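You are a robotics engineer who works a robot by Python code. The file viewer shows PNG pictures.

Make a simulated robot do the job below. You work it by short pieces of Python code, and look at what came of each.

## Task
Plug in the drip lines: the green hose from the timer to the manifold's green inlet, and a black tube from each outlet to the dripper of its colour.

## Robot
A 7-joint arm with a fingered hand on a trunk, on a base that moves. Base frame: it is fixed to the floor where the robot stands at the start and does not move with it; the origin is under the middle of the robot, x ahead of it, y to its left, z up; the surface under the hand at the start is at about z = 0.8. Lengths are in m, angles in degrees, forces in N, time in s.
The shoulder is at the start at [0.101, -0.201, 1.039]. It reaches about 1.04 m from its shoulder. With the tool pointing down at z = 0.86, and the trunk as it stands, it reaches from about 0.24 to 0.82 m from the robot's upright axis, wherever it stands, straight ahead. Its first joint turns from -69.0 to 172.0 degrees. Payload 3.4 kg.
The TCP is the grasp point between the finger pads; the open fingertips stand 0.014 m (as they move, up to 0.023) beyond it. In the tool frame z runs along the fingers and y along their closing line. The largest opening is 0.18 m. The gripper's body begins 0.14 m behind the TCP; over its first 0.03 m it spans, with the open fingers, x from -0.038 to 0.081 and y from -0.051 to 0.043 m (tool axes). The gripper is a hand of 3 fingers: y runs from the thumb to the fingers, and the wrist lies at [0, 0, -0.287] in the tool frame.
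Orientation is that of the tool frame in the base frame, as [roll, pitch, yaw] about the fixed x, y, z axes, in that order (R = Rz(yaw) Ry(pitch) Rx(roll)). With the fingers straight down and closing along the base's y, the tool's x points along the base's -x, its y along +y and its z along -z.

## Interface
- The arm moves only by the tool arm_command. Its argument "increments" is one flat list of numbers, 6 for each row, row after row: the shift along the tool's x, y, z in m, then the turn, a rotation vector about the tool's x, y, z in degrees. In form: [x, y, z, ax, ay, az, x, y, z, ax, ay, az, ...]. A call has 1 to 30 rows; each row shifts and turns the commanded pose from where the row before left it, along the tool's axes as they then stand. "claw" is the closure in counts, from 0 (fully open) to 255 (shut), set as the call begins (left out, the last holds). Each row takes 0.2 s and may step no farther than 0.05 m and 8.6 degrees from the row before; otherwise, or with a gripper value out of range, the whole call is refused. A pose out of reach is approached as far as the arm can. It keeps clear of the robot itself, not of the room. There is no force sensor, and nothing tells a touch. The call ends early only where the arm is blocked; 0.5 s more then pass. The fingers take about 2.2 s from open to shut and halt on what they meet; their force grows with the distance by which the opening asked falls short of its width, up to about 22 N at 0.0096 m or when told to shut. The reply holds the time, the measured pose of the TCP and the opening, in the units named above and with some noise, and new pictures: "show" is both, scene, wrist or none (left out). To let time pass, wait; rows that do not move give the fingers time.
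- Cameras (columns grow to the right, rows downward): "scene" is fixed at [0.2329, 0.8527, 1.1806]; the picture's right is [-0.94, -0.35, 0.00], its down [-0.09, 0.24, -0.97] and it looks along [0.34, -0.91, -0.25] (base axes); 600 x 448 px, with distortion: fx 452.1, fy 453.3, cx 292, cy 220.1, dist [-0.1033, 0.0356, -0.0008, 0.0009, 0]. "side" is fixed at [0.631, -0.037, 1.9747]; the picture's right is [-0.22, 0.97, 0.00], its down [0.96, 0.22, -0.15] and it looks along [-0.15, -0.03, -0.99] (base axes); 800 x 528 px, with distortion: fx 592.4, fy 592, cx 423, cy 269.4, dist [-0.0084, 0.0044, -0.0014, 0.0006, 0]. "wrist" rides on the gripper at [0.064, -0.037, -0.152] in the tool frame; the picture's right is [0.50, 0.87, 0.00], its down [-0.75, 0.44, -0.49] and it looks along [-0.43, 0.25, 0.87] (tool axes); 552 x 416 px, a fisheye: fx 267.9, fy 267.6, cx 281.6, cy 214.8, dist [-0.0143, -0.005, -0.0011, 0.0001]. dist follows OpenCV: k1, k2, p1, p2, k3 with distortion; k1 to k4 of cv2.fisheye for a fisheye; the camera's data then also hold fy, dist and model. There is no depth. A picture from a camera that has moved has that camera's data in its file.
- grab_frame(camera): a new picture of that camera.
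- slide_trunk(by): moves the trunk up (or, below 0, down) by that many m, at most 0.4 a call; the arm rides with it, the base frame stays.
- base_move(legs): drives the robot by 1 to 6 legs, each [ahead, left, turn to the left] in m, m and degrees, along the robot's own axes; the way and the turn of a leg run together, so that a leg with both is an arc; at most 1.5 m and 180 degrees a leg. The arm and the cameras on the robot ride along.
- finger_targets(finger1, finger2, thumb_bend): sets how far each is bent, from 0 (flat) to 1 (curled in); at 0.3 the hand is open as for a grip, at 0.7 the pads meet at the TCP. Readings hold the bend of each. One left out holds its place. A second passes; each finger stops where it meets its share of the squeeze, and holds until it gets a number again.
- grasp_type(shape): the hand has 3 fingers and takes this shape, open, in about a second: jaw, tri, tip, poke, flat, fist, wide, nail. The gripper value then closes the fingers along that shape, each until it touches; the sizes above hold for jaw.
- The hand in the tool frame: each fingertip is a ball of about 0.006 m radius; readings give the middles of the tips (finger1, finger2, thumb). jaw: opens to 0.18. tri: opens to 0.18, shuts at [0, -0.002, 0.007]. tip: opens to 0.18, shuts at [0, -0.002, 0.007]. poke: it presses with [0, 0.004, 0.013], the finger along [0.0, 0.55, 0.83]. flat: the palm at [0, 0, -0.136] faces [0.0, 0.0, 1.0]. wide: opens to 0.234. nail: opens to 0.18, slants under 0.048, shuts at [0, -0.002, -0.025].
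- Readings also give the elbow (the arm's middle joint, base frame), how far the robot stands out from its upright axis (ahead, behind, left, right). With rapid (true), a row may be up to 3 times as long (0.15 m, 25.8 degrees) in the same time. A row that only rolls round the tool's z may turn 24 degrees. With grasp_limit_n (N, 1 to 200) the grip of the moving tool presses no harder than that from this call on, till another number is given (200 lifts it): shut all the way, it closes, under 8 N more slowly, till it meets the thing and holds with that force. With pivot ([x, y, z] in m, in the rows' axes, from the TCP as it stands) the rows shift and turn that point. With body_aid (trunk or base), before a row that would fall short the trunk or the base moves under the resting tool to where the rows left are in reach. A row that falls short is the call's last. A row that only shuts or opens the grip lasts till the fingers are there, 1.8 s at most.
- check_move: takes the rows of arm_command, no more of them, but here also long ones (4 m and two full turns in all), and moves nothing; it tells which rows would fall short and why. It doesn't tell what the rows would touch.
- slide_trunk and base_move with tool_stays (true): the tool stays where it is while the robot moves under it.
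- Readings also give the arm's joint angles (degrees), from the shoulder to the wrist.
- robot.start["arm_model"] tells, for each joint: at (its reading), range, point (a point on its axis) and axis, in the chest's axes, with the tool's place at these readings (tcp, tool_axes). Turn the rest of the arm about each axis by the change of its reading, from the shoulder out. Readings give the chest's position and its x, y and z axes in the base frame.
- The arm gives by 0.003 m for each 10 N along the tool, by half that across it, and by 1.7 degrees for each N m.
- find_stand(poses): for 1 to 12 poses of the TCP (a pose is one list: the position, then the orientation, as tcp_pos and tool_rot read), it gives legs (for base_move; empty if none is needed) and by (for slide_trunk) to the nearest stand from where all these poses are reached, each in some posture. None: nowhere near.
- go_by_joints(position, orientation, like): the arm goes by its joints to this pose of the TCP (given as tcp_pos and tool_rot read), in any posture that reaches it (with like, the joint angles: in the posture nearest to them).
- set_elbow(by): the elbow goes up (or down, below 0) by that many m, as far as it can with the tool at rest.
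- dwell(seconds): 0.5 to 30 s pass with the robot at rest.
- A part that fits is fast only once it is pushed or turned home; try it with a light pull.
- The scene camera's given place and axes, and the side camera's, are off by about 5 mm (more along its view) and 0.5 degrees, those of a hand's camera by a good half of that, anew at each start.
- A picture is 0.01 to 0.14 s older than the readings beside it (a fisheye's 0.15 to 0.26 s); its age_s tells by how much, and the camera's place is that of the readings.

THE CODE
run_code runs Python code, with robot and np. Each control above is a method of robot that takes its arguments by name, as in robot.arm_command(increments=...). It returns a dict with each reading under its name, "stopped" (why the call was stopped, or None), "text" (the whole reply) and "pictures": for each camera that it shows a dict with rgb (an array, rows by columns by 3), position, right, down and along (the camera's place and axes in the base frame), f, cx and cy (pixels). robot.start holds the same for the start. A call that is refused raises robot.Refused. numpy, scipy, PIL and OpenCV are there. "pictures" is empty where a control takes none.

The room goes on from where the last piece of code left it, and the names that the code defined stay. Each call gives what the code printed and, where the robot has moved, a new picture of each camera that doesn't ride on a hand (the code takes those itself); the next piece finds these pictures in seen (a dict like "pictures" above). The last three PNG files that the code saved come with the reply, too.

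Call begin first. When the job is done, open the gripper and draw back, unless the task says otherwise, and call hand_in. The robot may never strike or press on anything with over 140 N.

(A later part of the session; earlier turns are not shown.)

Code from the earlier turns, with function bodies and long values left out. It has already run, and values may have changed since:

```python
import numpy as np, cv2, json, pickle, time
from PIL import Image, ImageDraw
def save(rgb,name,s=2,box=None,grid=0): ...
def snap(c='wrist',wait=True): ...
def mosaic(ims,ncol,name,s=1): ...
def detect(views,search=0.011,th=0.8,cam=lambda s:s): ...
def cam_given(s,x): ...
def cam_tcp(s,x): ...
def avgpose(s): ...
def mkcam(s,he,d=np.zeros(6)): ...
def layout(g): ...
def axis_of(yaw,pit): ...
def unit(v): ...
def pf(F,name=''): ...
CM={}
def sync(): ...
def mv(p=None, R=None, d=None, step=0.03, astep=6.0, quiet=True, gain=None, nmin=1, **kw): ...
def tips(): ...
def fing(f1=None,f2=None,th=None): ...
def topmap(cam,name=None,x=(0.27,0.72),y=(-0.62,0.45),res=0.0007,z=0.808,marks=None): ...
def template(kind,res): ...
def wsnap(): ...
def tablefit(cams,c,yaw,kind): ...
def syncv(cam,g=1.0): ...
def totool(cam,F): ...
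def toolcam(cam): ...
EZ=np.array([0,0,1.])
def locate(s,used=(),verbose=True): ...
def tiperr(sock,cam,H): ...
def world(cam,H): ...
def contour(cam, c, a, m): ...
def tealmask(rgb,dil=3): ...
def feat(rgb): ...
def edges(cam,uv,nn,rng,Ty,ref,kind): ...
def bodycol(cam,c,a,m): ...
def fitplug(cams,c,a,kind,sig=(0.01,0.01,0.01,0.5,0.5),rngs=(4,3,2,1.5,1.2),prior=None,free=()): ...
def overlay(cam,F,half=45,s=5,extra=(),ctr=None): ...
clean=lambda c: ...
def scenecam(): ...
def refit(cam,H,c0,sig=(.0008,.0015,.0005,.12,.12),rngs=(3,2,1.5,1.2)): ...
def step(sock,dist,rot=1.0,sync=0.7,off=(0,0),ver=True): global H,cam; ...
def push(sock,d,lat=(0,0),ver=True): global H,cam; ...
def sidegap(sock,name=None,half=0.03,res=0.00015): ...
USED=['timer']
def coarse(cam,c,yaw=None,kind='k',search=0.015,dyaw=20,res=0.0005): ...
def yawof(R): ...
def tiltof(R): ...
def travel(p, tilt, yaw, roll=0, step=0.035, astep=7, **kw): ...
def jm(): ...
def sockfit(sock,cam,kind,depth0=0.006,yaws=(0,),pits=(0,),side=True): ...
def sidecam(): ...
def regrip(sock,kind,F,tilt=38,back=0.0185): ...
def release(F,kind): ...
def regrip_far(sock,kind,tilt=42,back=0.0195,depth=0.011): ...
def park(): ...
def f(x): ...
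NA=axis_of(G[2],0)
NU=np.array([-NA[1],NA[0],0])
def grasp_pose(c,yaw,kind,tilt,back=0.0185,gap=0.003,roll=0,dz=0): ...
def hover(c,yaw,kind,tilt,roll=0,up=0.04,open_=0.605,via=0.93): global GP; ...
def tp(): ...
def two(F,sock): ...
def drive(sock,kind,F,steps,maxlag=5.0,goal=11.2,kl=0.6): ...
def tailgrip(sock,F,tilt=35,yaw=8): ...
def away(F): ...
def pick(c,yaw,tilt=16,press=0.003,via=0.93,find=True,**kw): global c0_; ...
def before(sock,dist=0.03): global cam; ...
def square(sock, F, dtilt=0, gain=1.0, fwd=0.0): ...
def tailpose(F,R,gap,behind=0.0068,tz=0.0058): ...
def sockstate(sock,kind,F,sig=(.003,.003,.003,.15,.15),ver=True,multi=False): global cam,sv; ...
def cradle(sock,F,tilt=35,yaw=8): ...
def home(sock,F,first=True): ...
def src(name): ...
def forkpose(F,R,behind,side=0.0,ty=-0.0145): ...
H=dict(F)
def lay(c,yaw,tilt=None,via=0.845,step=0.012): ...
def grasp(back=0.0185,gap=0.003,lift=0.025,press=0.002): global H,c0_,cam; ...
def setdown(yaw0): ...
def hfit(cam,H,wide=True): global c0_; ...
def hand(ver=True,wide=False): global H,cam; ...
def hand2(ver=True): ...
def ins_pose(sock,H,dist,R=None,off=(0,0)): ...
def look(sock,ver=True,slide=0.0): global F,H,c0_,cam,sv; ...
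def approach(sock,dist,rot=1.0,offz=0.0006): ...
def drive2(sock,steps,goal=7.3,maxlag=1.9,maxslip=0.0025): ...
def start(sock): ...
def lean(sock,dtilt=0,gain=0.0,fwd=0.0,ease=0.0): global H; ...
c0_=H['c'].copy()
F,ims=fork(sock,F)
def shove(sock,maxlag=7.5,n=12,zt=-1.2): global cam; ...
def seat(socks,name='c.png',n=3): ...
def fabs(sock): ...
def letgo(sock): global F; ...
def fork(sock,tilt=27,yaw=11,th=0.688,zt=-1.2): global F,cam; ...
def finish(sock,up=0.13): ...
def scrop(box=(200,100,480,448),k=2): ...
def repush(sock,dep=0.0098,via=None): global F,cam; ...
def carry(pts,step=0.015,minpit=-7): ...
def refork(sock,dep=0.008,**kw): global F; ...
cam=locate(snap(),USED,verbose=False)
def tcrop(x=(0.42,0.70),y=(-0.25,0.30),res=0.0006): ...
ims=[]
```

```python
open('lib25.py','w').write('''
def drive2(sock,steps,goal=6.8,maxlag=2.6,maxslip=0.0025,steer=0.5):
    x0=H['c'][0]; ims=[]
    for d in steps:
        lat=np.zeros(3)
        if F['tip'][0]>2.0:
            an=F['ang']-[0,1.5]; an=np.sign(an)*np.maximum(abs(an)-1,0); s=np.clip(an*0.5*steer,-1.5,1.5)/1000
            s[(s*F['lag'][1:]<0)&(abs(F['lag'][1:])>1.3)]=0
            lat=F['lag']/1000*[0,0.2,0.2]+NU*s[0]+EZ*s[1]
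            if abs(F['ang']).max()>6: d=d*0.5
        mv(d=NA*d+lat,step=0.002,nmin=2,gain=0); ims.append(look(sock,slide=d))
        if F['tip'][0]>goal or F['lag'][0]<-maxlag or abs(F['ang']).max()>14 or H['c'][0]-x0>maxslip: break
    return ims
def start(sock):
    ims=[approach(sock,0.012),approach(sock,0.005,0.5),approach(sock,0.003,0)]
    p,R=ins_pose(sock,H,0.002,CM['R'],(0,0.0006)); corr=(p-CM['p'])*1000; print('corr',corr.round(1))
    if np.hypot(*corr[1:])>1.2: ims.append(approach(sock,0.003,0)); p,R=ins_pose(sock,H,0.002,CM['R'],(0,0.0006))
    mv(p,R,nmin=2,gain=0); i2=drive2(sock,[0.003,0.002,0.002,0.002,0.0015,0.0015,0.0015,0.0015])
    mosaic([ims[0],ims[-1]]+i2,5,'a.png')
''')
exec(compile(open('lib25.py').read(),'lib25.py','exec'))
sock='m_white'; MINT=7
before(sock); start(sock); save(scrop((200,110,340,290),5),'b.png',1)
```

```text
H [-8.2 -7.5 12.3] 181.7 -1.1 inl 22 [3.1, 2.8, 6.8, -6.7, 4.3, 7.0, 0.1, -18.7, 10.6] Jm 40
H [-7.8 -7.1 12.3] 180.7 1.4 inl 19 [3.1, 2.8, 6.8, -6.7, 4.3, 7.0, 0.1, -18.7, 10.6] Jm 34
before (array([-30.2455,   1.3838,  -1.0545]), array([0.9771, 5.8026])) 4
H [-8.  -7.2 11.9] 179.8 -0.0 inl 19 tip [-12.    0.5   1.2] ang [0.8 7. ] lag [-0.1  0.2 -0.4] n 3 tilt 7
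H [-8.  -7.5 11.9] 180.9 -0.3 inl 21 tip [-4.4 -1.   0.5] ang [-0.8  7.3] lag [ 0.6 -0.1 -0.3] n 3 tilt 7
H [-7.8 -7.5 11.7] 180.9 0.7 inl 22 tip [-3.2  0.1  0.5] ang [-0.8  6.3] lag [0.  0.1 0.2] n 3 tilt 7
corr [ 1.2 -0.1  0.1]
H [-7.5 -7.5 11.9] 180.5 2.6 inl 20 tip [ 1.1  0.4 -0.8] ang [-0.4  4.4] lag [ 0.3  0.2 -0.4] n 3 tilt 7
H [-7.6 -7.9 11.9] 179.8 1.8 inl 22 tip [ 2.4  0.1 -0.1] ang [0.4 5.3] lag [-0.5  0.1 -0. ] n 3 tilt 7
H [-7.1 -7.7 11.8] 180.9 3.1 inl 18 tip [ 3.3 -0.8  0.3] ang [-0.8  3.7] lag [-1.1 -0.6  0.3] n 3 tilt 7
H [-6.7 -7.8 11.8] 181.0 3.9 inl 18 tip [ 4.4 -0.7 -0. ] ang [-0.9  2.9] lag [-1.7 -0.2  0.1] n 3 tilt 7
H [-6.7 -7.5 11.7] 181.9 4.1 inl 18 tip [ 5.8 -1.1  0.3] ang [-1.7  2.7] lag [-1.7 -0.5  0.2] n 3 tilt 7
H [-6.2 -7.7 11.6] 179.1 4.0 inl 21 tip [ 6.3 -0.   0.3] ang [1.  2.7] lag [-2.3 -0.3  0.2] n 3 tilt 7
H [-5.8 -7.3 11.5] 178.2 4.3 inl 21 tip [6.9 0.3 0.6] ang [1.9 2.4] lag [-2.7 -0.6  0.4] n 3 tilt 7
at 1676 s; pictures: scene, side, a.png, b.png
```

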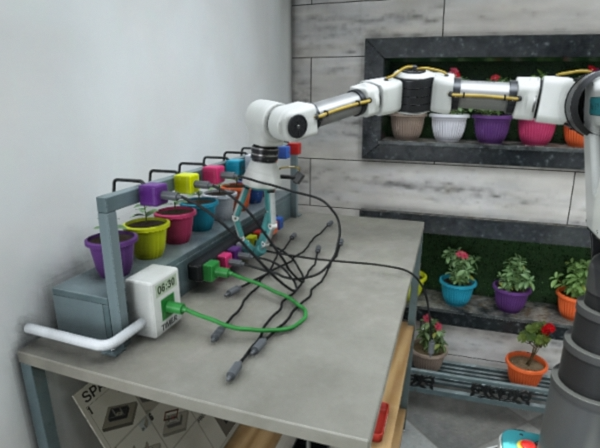

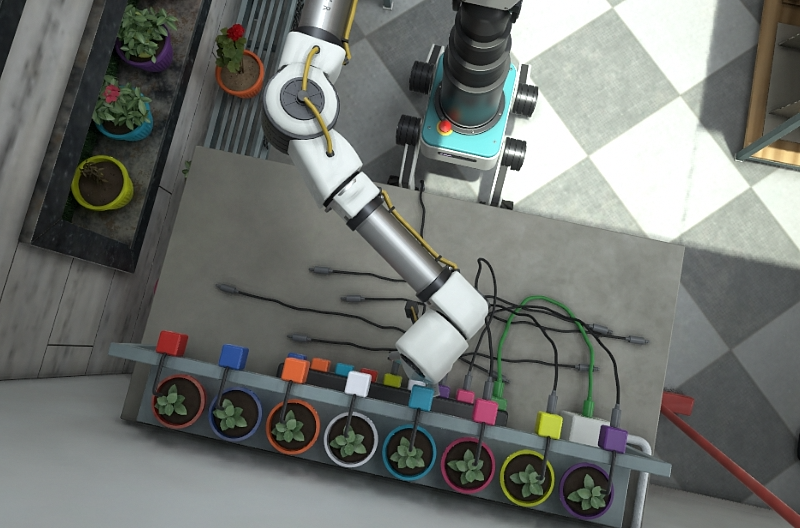

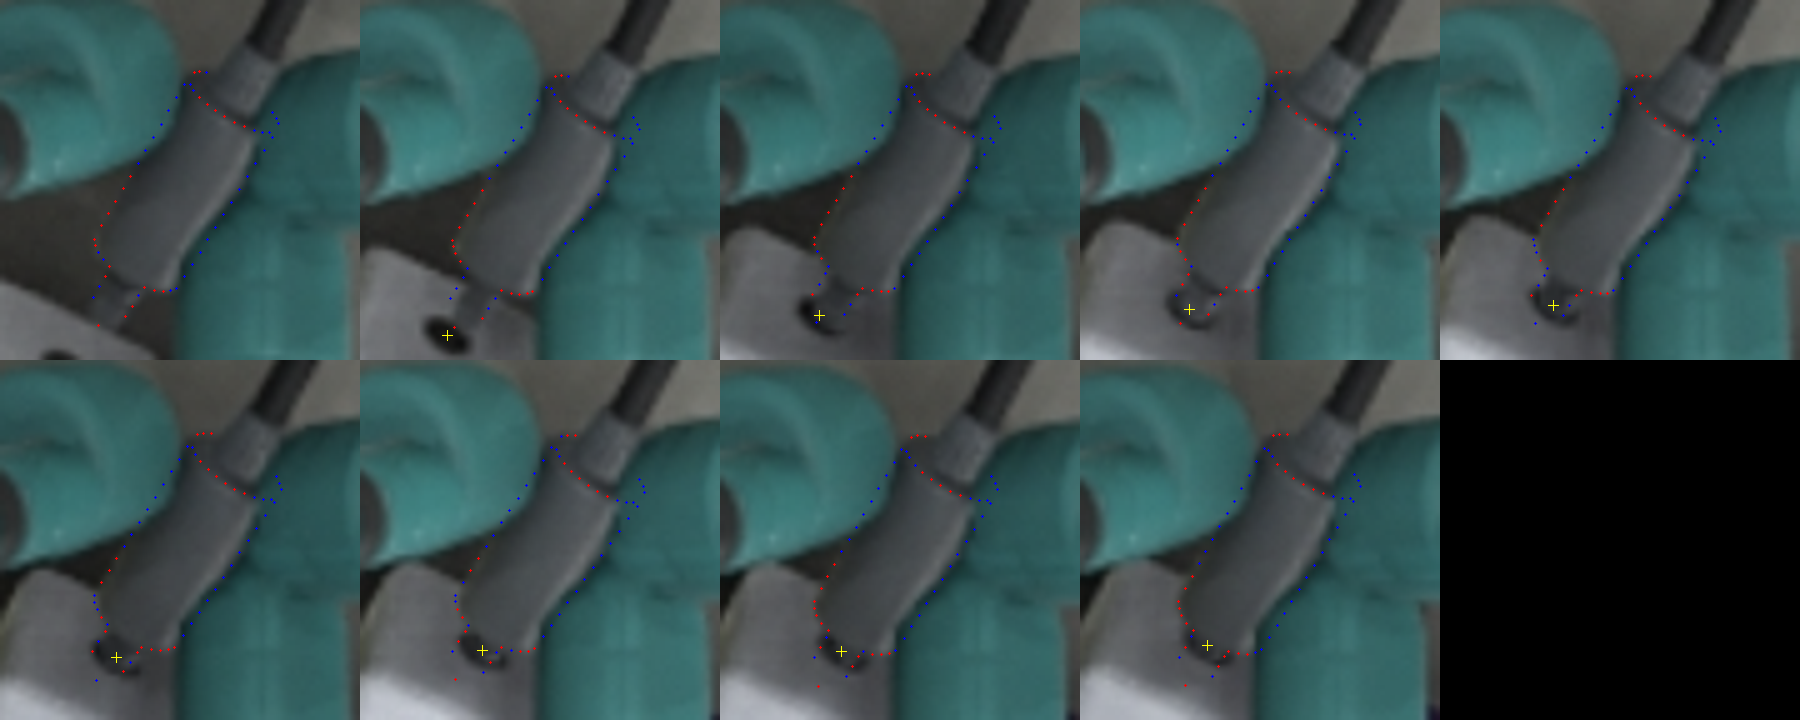

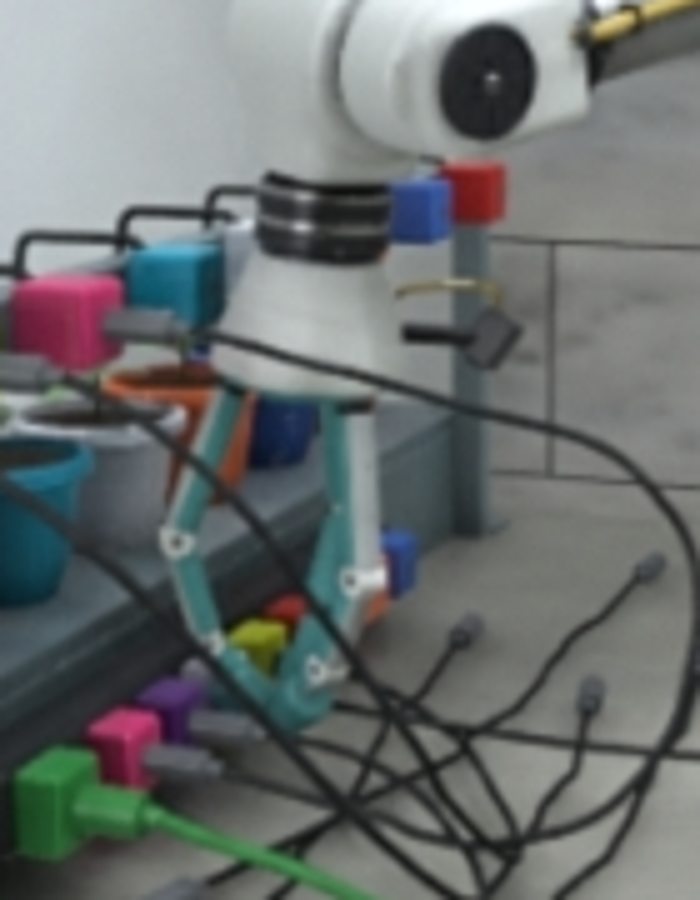

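```python
def home(sock):
    i0=letgo(sock); ims=fork(sock,th=0.70,yaw=10,zt=-1.0); mosaic([i0]+ims,3,'c.png',0.8); shove(sock,n=14,zt=-1.0,maxlag=8)
home(sock)
```

```text
tip [ 9.1 -1.4  0.9] ang [-6.3  7.1] inl 16 lag [-0.1  0.  -0.1] n 3 fing [[-14, 9, 7], [-4, 11, 8], [-5, -19, 7]]
tip [ 8.9  1.  -0.4] ang [1.2 3.9] inl 29 lag [-0.8  0.3  0.5] n 3 fing [[-38, 22, -7], [-25, 17, 1], [-21, -11, -2]]
fork middle [-40.7   3.5  -3.8] half 5.2 lag [ 0.  -0.  -0.4]
fork middle [-40.5   0.3  -2.5] half 4.3 lag [-0.3 -0.4 -0.2]
fork [-40.2   0.5  -2. ] half 4.3 front -40.3 thumb -40.1 lag [-1.1  0.1 -0.7] n 3
fork [-39.7   0.5  -2.2] half 5.5 front -40.7 thumb -38.8 lag [-2.3  0.5 -0.9] n 3
fork [-39.3   0.6  -1.4] half 5.6 front -40.3 thumb -38.4 lag [-3.9  0.9 -1.3] n 3
fork [-37.9   1.   -2. ] half 5.4 front -38.8 thumb -37.0 lag [-4.6  0.3 -1.4] n 3
fork [-38.    1.1  -2. ] half 5.3 front -39.3 thumb -36.7 lag [-6.2  0.9 -1.4] n 3
fork [-37.8   0.9  -1.1] half 5.5 front -39.4 thumb -36.1 lag [-7.7  0.8 -1.8] n 3
fork [-37.    0.   -2.5] half 5.2 front -39.6 thumb -34.3 lag [-8.7  1.3 -3. ] n 3
at 1703 s; pictures: scene, side, c.png, b.png, a.png
```

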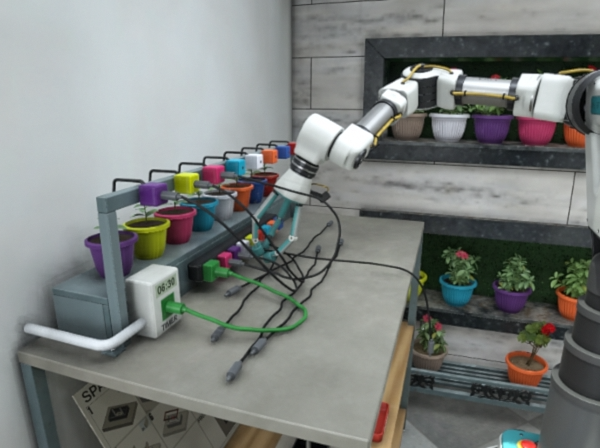

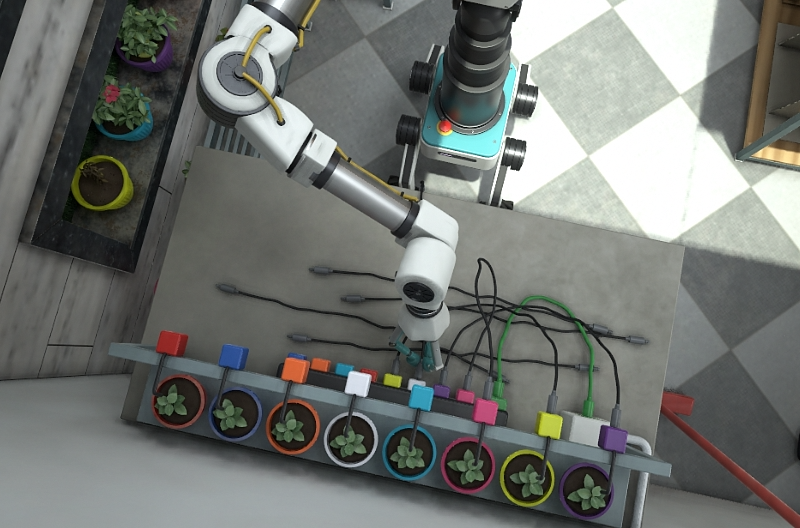

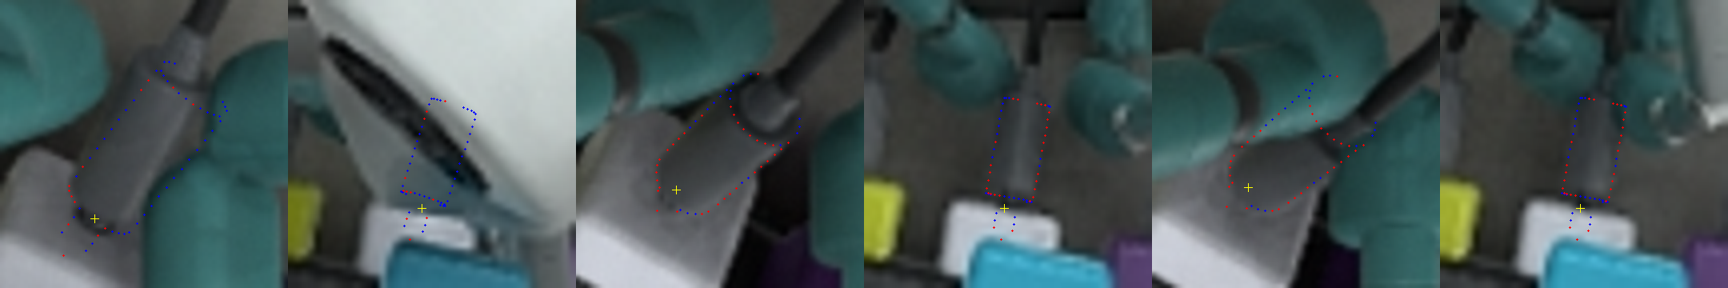

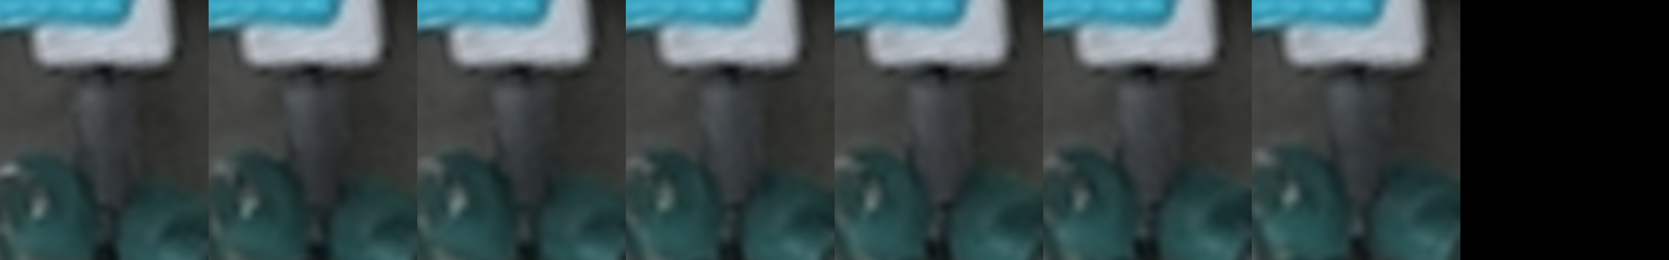

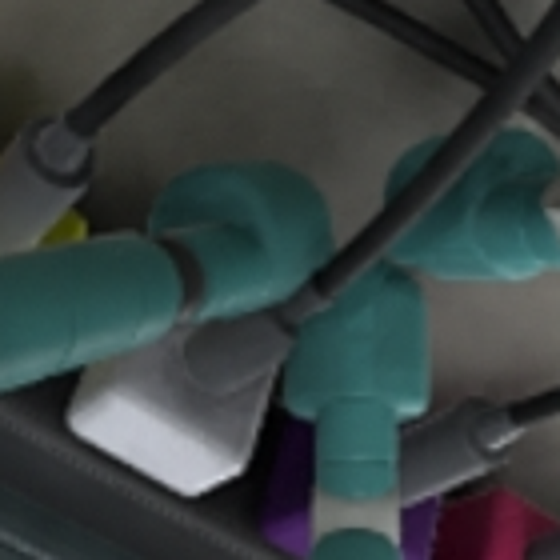

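```python
def fstate(sock,g=None):
    global cam
    cam=locate(snap(),USED+[sock],verbose=False); A=fabs(sock); lag=(cam['tp2']-CM['p'])*1000; mid=(A[1]+A[2])/2
    print('fork',mid.round(1),'half %.1f'%((A[1,1]-A[2,1])/2),'front %.1f thumb %.1f'%(A[1,0],A[2,0]),'lag',lag.round(1),'n',cam['n'])
    if g is not None: g.append(sidegap(sock))
    return mid,lag
g=[]
for d in ([0,0,-1.5],[0,0,-1.5],[0,1,0],[0,0,-1.2]):
    mv(d=np.array(d)/1000,nmin=2,gain=0); mid,lag=fstate(sock,g)
    if mid[0]>-34.5: break
mosaic(g,8,'b.png',0.8); save(np.array(Image.fromarray(cam['rgb']).crop((200,130,340,270)).resize((560,560),Image.BICUBIC)),'a.png',1)
```

```text
fork [-34.6  -0.1  -3.5] half 5.2 front -37.2 thumb -32.0 lag [-6.4  1.2 -2.4] n 3
fork [-33.2  -0.2  -4.1] half 5.4 front -35.6 thumb -30.8 lag [-4.7  1.3 -1.2] n 3
at 1707 s; pictures: scene, side, a.png
```

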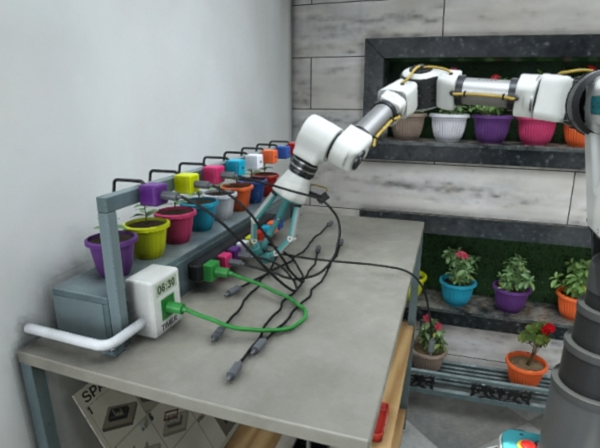

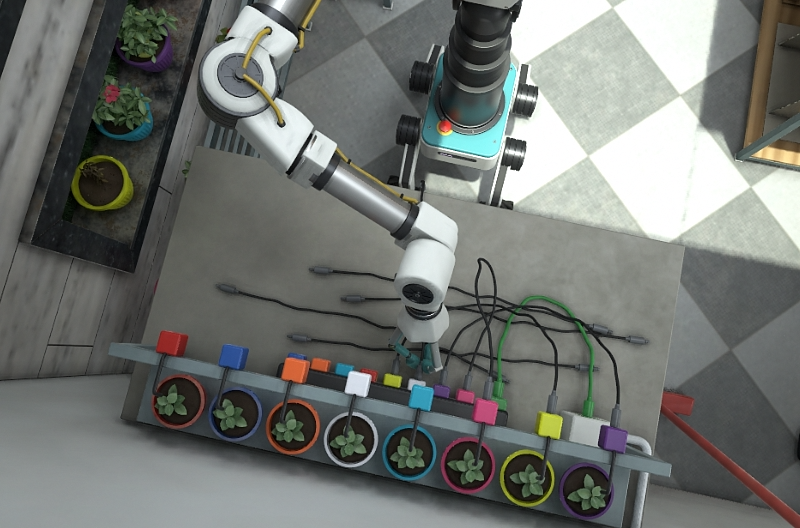

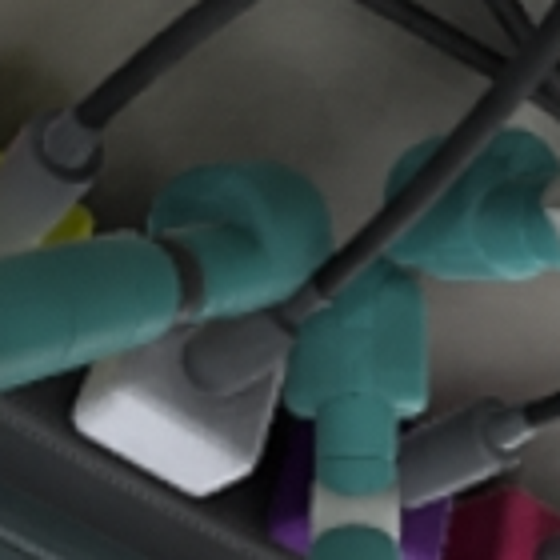

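```python
open('lib26.py','w').write('''
def shove(sock,maxlag=8,n=16,zt=None):
    g=[]; last=None; stall=0
    for i in range(n):
        mid,lag=fstate(sock,g); A=fabs(sock)
        if (mid[0]>-33.9 and lag[0]<-5.2 and last is not None and mid[0]-last<0.7) or max(A[1,0],A[2,0])>-27.5: break
        fwd=0.002 if lag[0]>-5 else 0.0015
        lat=np.array([0,np.clip(-mid[1]*0.25+0.3*lag[1],-.8,.8),np.clip(0.6*lag[2]+0.15*(-2.5-mid[2]),-1.2,1.0)])/1000
        if lag[0]<-maxlag:
            stall+=1; fwd=0
            if stall>3: print('stuck'); break
            if abs(lat[2])<0.0005: lat[2]=-0.001
        last=mid[0]; mv(d=NA*fwd+lat,nmin=2,gain=0)
    mosaic(g[-8:],8,'b.png',0.65); save(np.array(Image.fromarray(cam['rgb']).crop((200,130,340,270)).resize((560,560),Image.BICUBIC)),'a.png',1)
def home(sock):
    i0=letgo(sock); ims=fork(sock,th=0.697,yaw=10,zt=-1.8); mosaic([i0]+ims,3,'c.png',0.8); shove(sock)
''')
exec(compile(open('lib26.py').read(),'lib26.py','exec'))
mv(d=NA*0.0015,nmin=2,gain=0); fstate(sock); finish(sock)
travel([0.56,-0.10,0.95],15,0); travel([0.42,-0.30,1.02],5,0); seat(['m_white','m_pink','m_yellow','m_purple']); topmap(sidecam(),'b.png')
```

```text
fork [-33.1   0.1  -4.6] half 5.4 front -34.7 thumb -31.4 lag [-6.   1.2 -1.8] n 3
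m_white tail end 45.3 (contrast 30)
m_white tail end 35.7 (contrast 48)
m_pink tail end 36.0 (contrast 45)
m_yellow tail end 35.5 (contrast 60)
m_purple tail end 35.7 (contrast 43)
at 1722 s; pictures: scene, side, c.png, b.png
```

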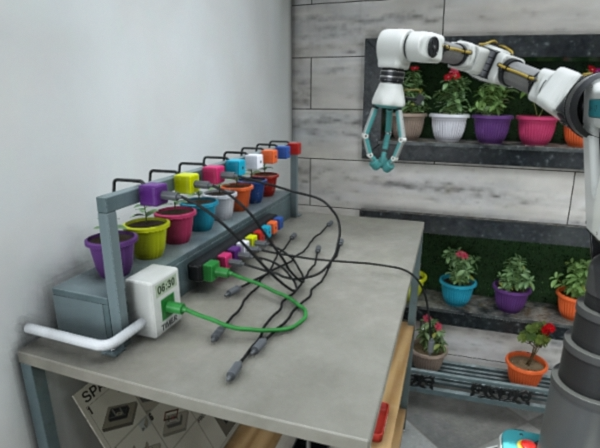

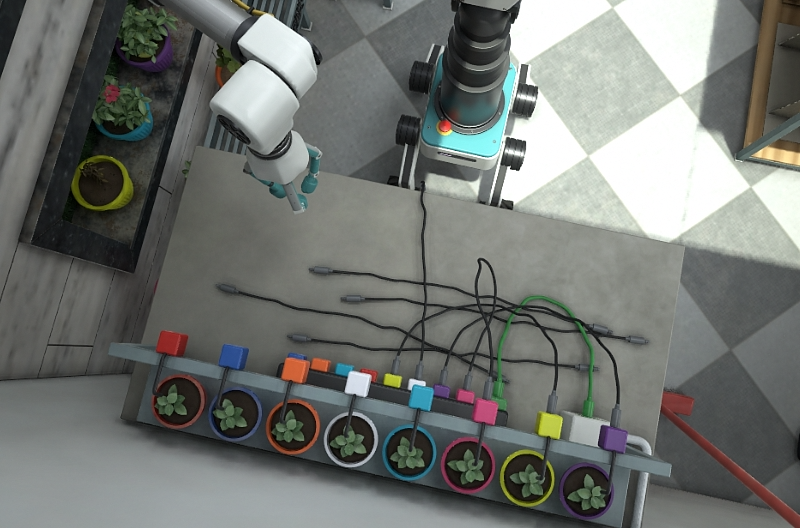

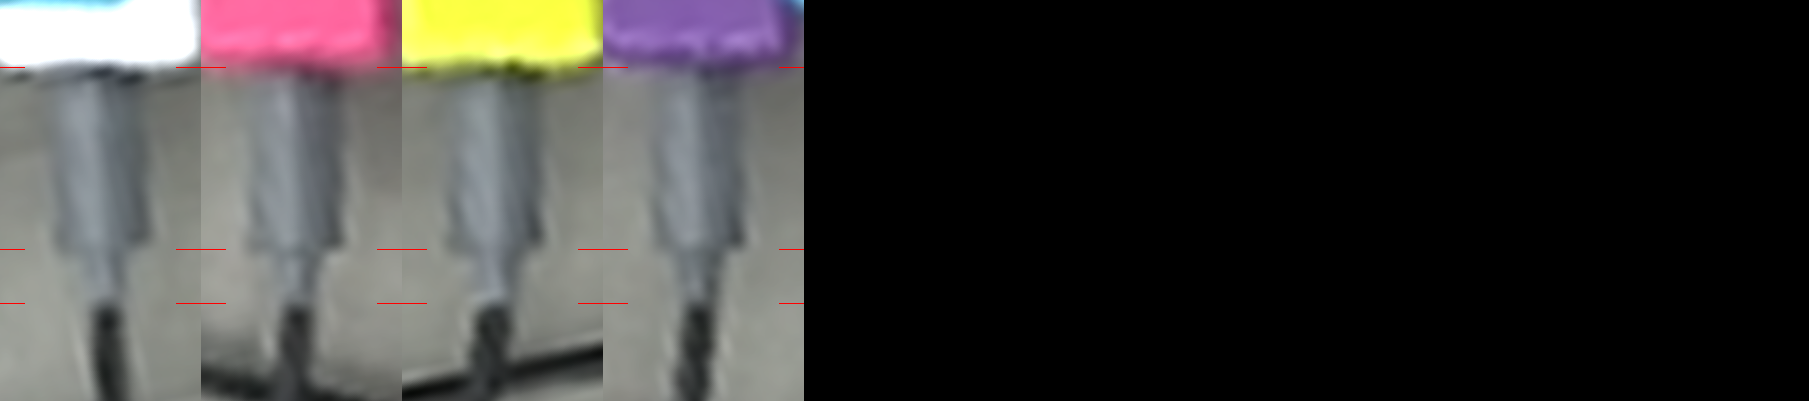

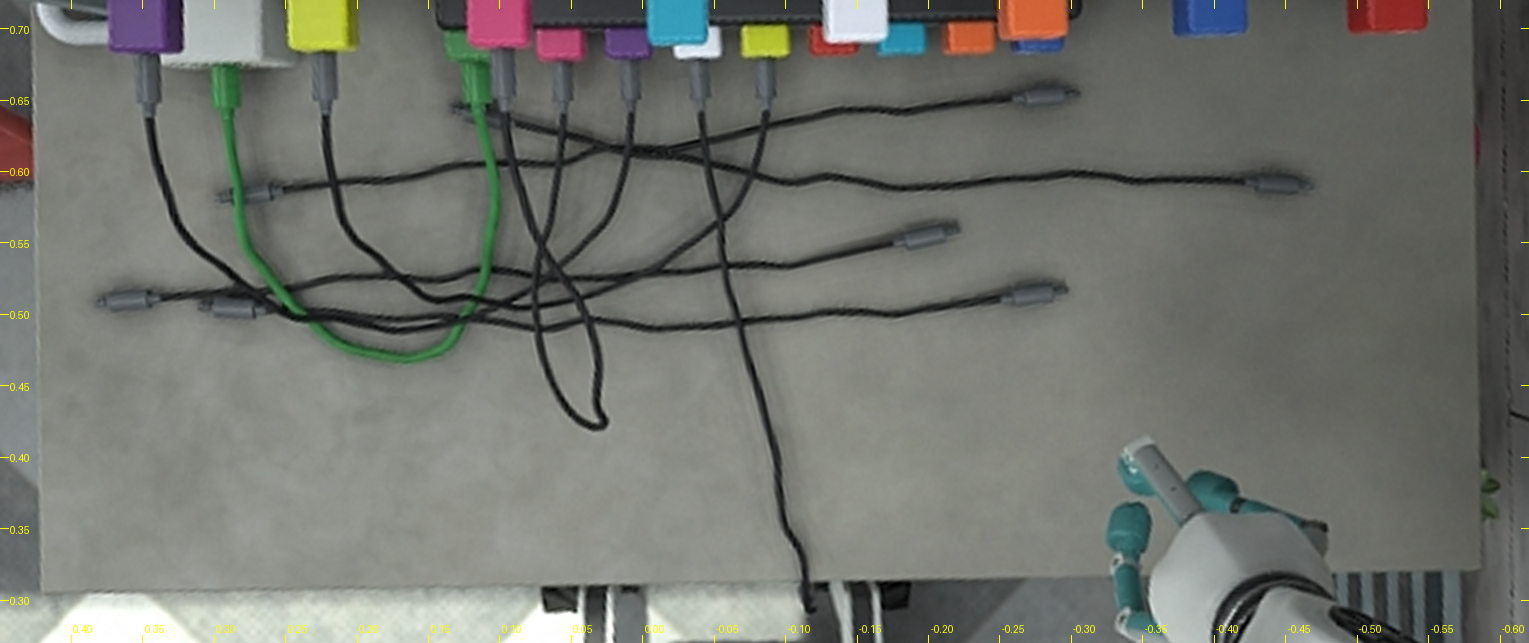

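```python
pick([0.514,-0.275],-82,tilt=7,roll=-8,press=0.003,via=0.93)
ims=[]
for y in (-0.33,-0.38,-0.43):
    travel([0.505,y,0.845],7,-88,step=0.008); ims.append(tcrop(y=(-0.15,0.40))); hand()
    if H['c'][0]>c0_[0]+0.003: break
mosaic(ims,2,'b.png')
```

```text
side 0.081 [ 0.5125 -0.2725  0.8055] -82.0
hover c [ 0.5136 -0.2726  0.8055] yaw -82.4 pit 0.2 sd [0.06 0.13 0.2 ] [0.3 0.5] inl 41
score 0.096 shift [ 1.1 -0.1  0. ] J (array([ 111. ,   32.2, -117.5,   95.1,  103.9,  -81.3,   48.6]), np.float64(29.5)) elbow [0.2922, -0.4521, 1.2564]
down lag [ 0.8 -0.6 -0.7]
in tool [ -5.  -12.5  13.1] [-0.993  0.013  0.12 ] inl 28 tips [6.0, 2.8, 6.2, -3.9, 1.0, 6.1, 0.4, -28.8, 8.1]
press lag [ 0.9 -0.1  1.6] [4.3, 1.8, 6.6, -5.9, 0.5, 6.6, 0.4, -28.8, 8.1]
closed lag [0.7 0.2 1.4] [3.2, 1.9, 5.0, -6.2, 2.7, 7.3, -0.2, -19.3, 10.2]
closed c [-0.0063 -0.0089  0.0109] yaw 178.9 pit 8.8 sd [0.46 0.2  0.92] [0.6 0.7] inl 14
lag [0.7 0.2 1.4] tips [3.2, 1.9, 5.0, -6.2, 2.7, 7.3, -0.2, -19.3, 10.2]
H [-7.2 -8.4 10.7] 180.1 5.5 inl 25 [3.2, 1.9, 5.0, -6.2, 2.7, 7.3, -0.2, -19.3, 10.2] Jm 29
span 21.6
H [-7.2 -8.3 10.7] 180.2 5.2 inl 23 [3.2, 1.9, 5.0, -6.2, 2.7, 7.3, -0.2, -19.3, 10.2] Jm 26
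H [-7.1 -8.2 10.6] 180.4 5.7 inl 23 [3.2, 1.9, 5.0, -6.2, 2.7, 7.3, -0.2, -19.3, 10.2] Jm 25
H [-7.  -8.3 10.5] 180.1 5.5 inl 23 [3.2, 1.9, 5.0, -6.2, 2.7, 7.3, -0.2, -19.3, 10.2] Jm 25
at 1762 s; pictures: scene, side, a.png, b.png
```

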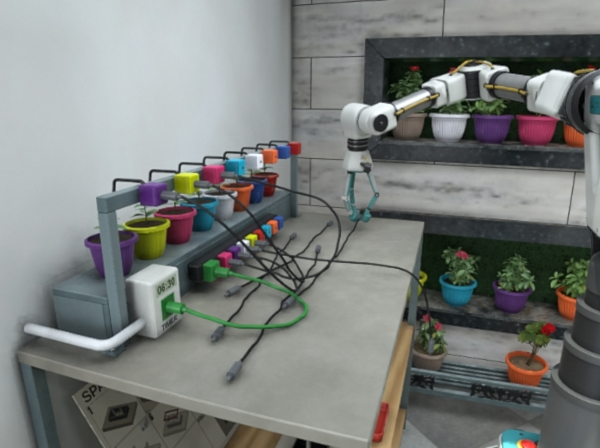

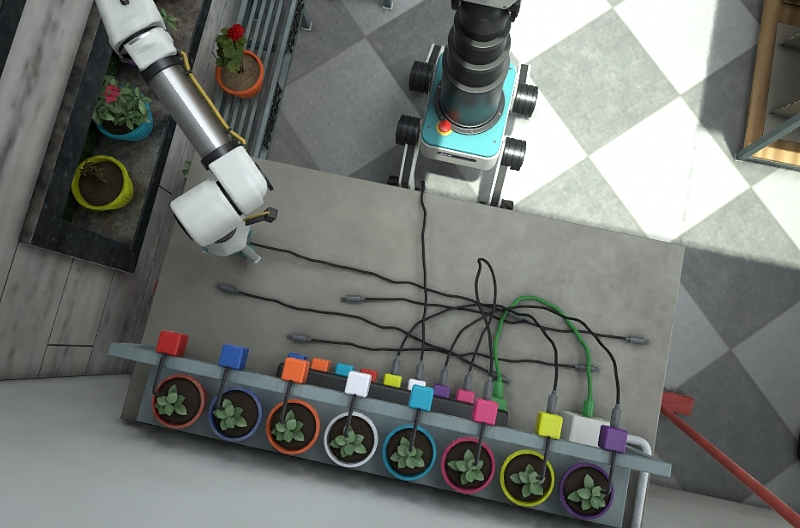

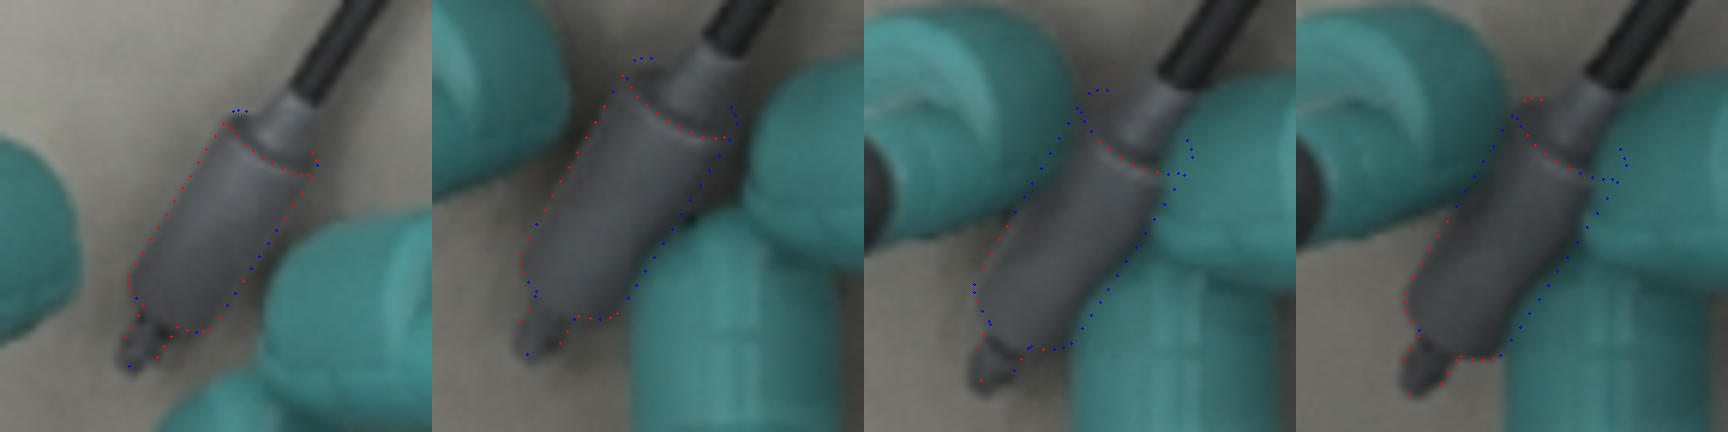

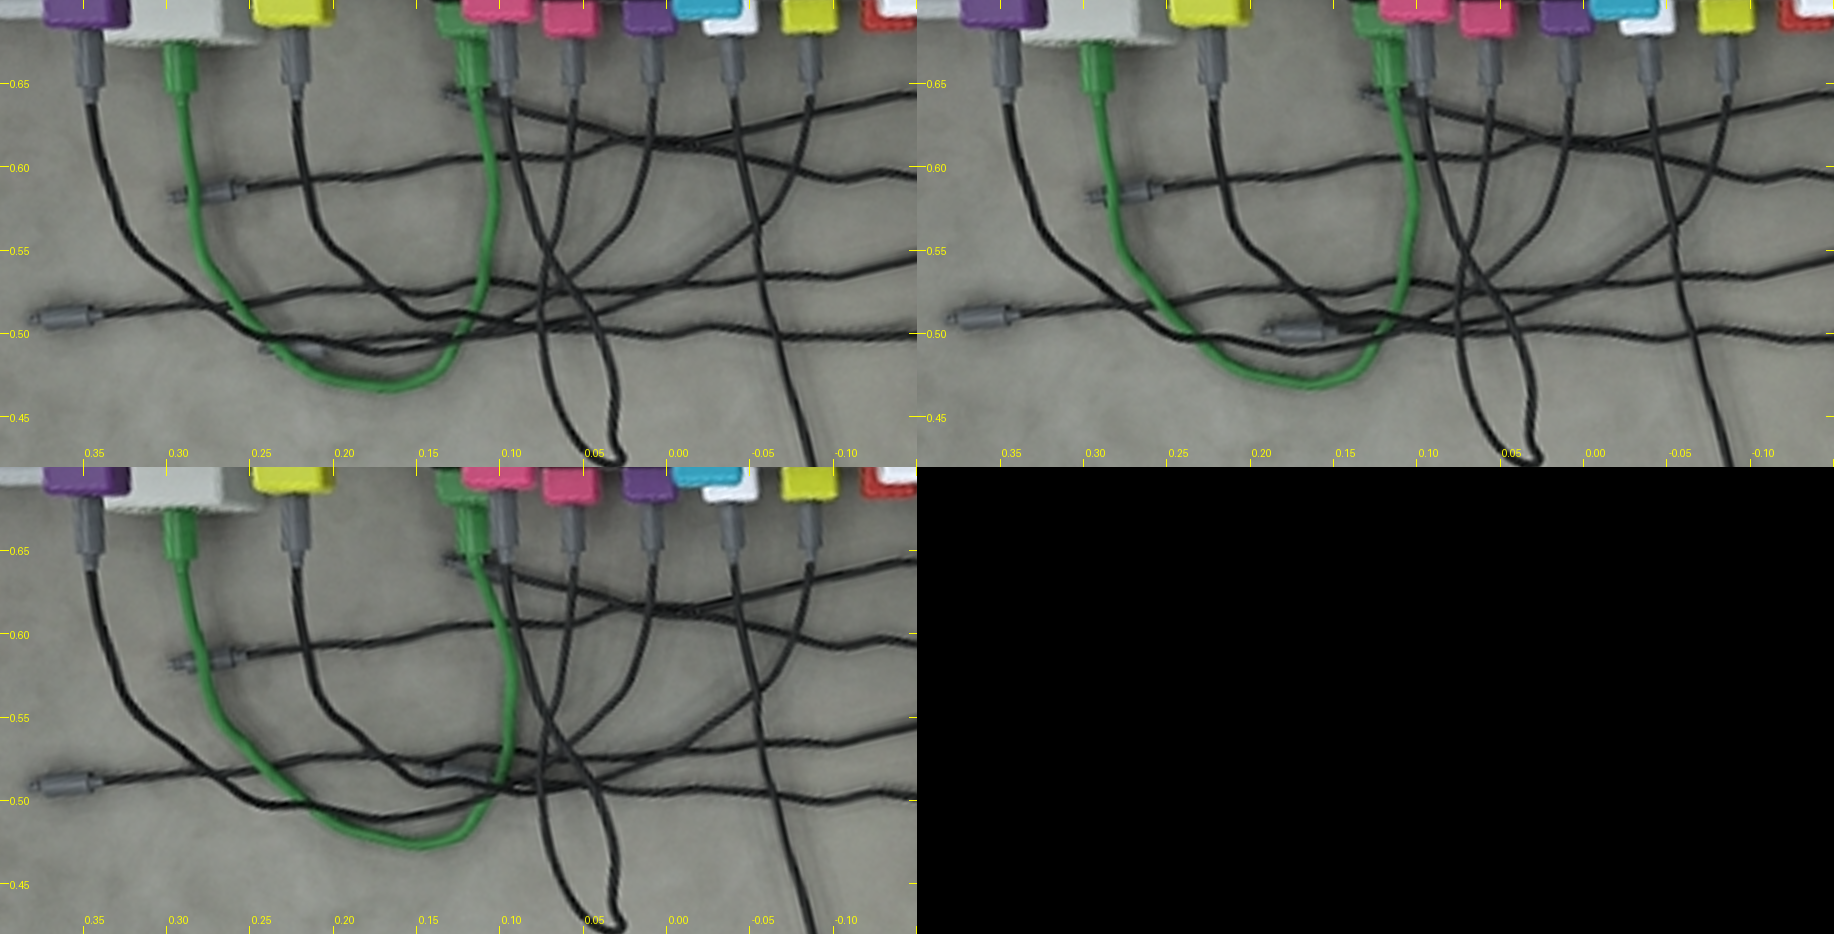

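```python
ims=[]
for y in (-0.442,-0.454):
    travel([0.505,y,0.845],7,-88,step=0.004); ims.append(tcrop(y=(-0.05,0.35),res=0.0005)); hand()
    if H['c'][0]>-0.005: break
mosaic(ims,2,'b.png'); save(scrop((190,230,350,360),5),'a.png',1)
```

```text
H [-7.  -8.4 10.4] 180.0 5.5 inl 23 [3.2, 1.9, 5.0, -6.2, 2.7, 7.3, -0.2, -19.3, 10.2] Jm 25
H [-7.  -8.3 10.3] 180.5 5.5 inl 23 [3.2, 1.9, 5.0, -6.2, 2.7, 7.3, -0.2, -19.3, 10.2] Jm 23
at 1766 s; pictures: scene, side, b.png, a.png
```

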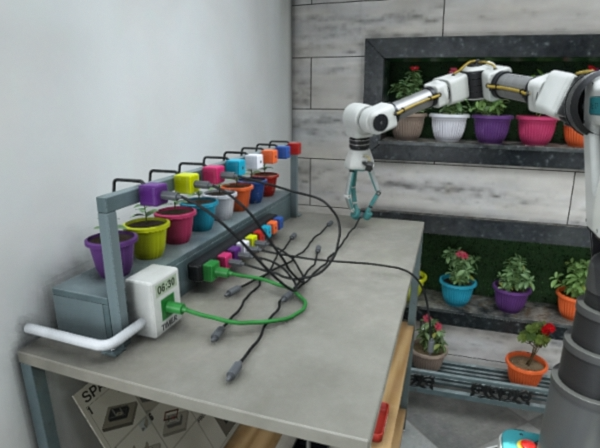

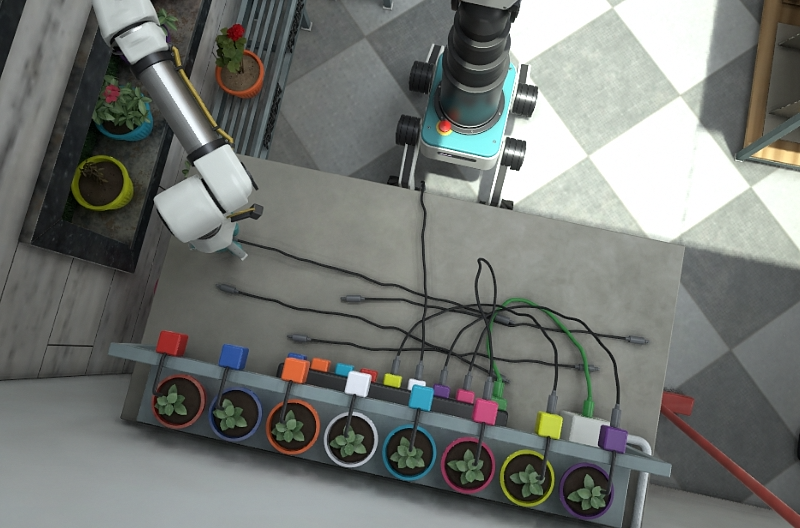

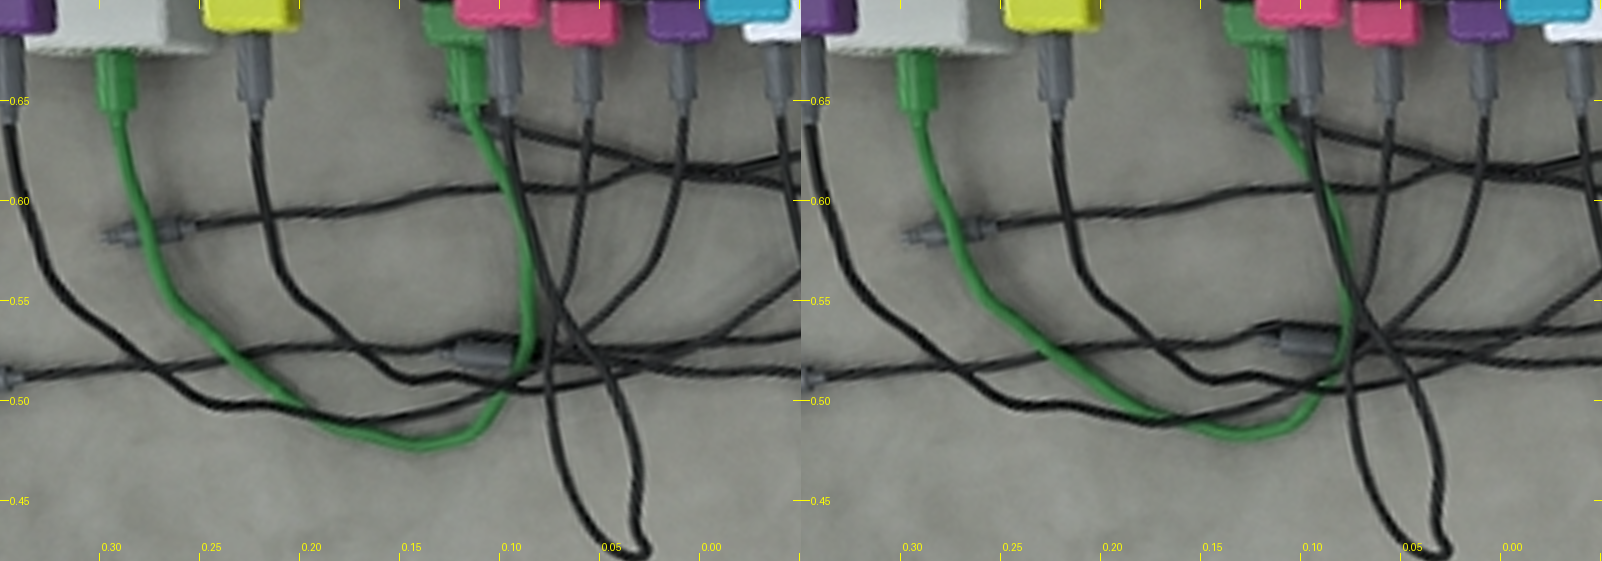

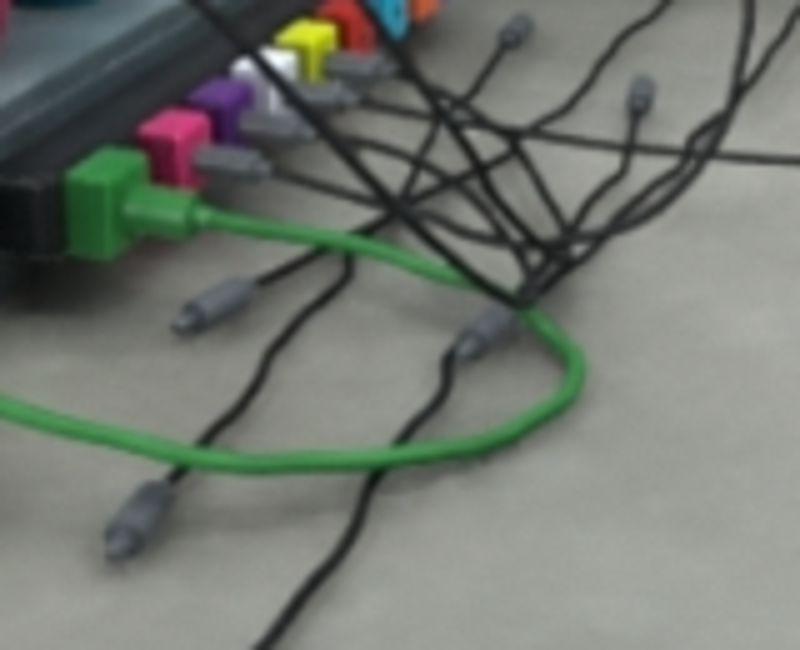

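```python
ims=[]
travel([0.53,-0.41,0.835],7,-85,step=0.008); ims.append(tcrop(y=(-0.05,0.35),res=0.0006))
travel([0.60,-0.40,0.84],7,-75,step=0.008); ims.append(tcrop(y=(-0.05,0.35),res=0.0006)); hand()
for y in (-0.425,-0.45):
    travel([0.60,y,0.84],7,-78,step=0.008); ims.append(tcrop(y=(-0.05,0.35),res=0.0006)); hand()
    if H['c'][0]>-0.005: break
mosaic(ims,2,'b.png'); save(scrop((190,230,350,360),5),'a.png',1)
```

```text
H [-7.2 -9.1 10.3] 178.9 4.3 inl 20 [3.2, 1.9, 5.0, -6.2, 2.7, 7.3, -0.2, -19.3, 10.2] Jm 28
H [-6.9 -8.9 10.1] 178.6 5.3 inl 19 [3.2, 1.9, 5.0, -6.2, 2.7, 7.3, -0.2, -19.3, 10.2] Jm 28
H [-7.  -8.  10.3] 180.8 6.1 inl 22 [3.2, 1.9, 5.0, -6.2, 2.7, 7.3, -0.2, -19.3, 10.2] Jm 29
at 1777 s; pictures: scene, side, b.png, a.png
```

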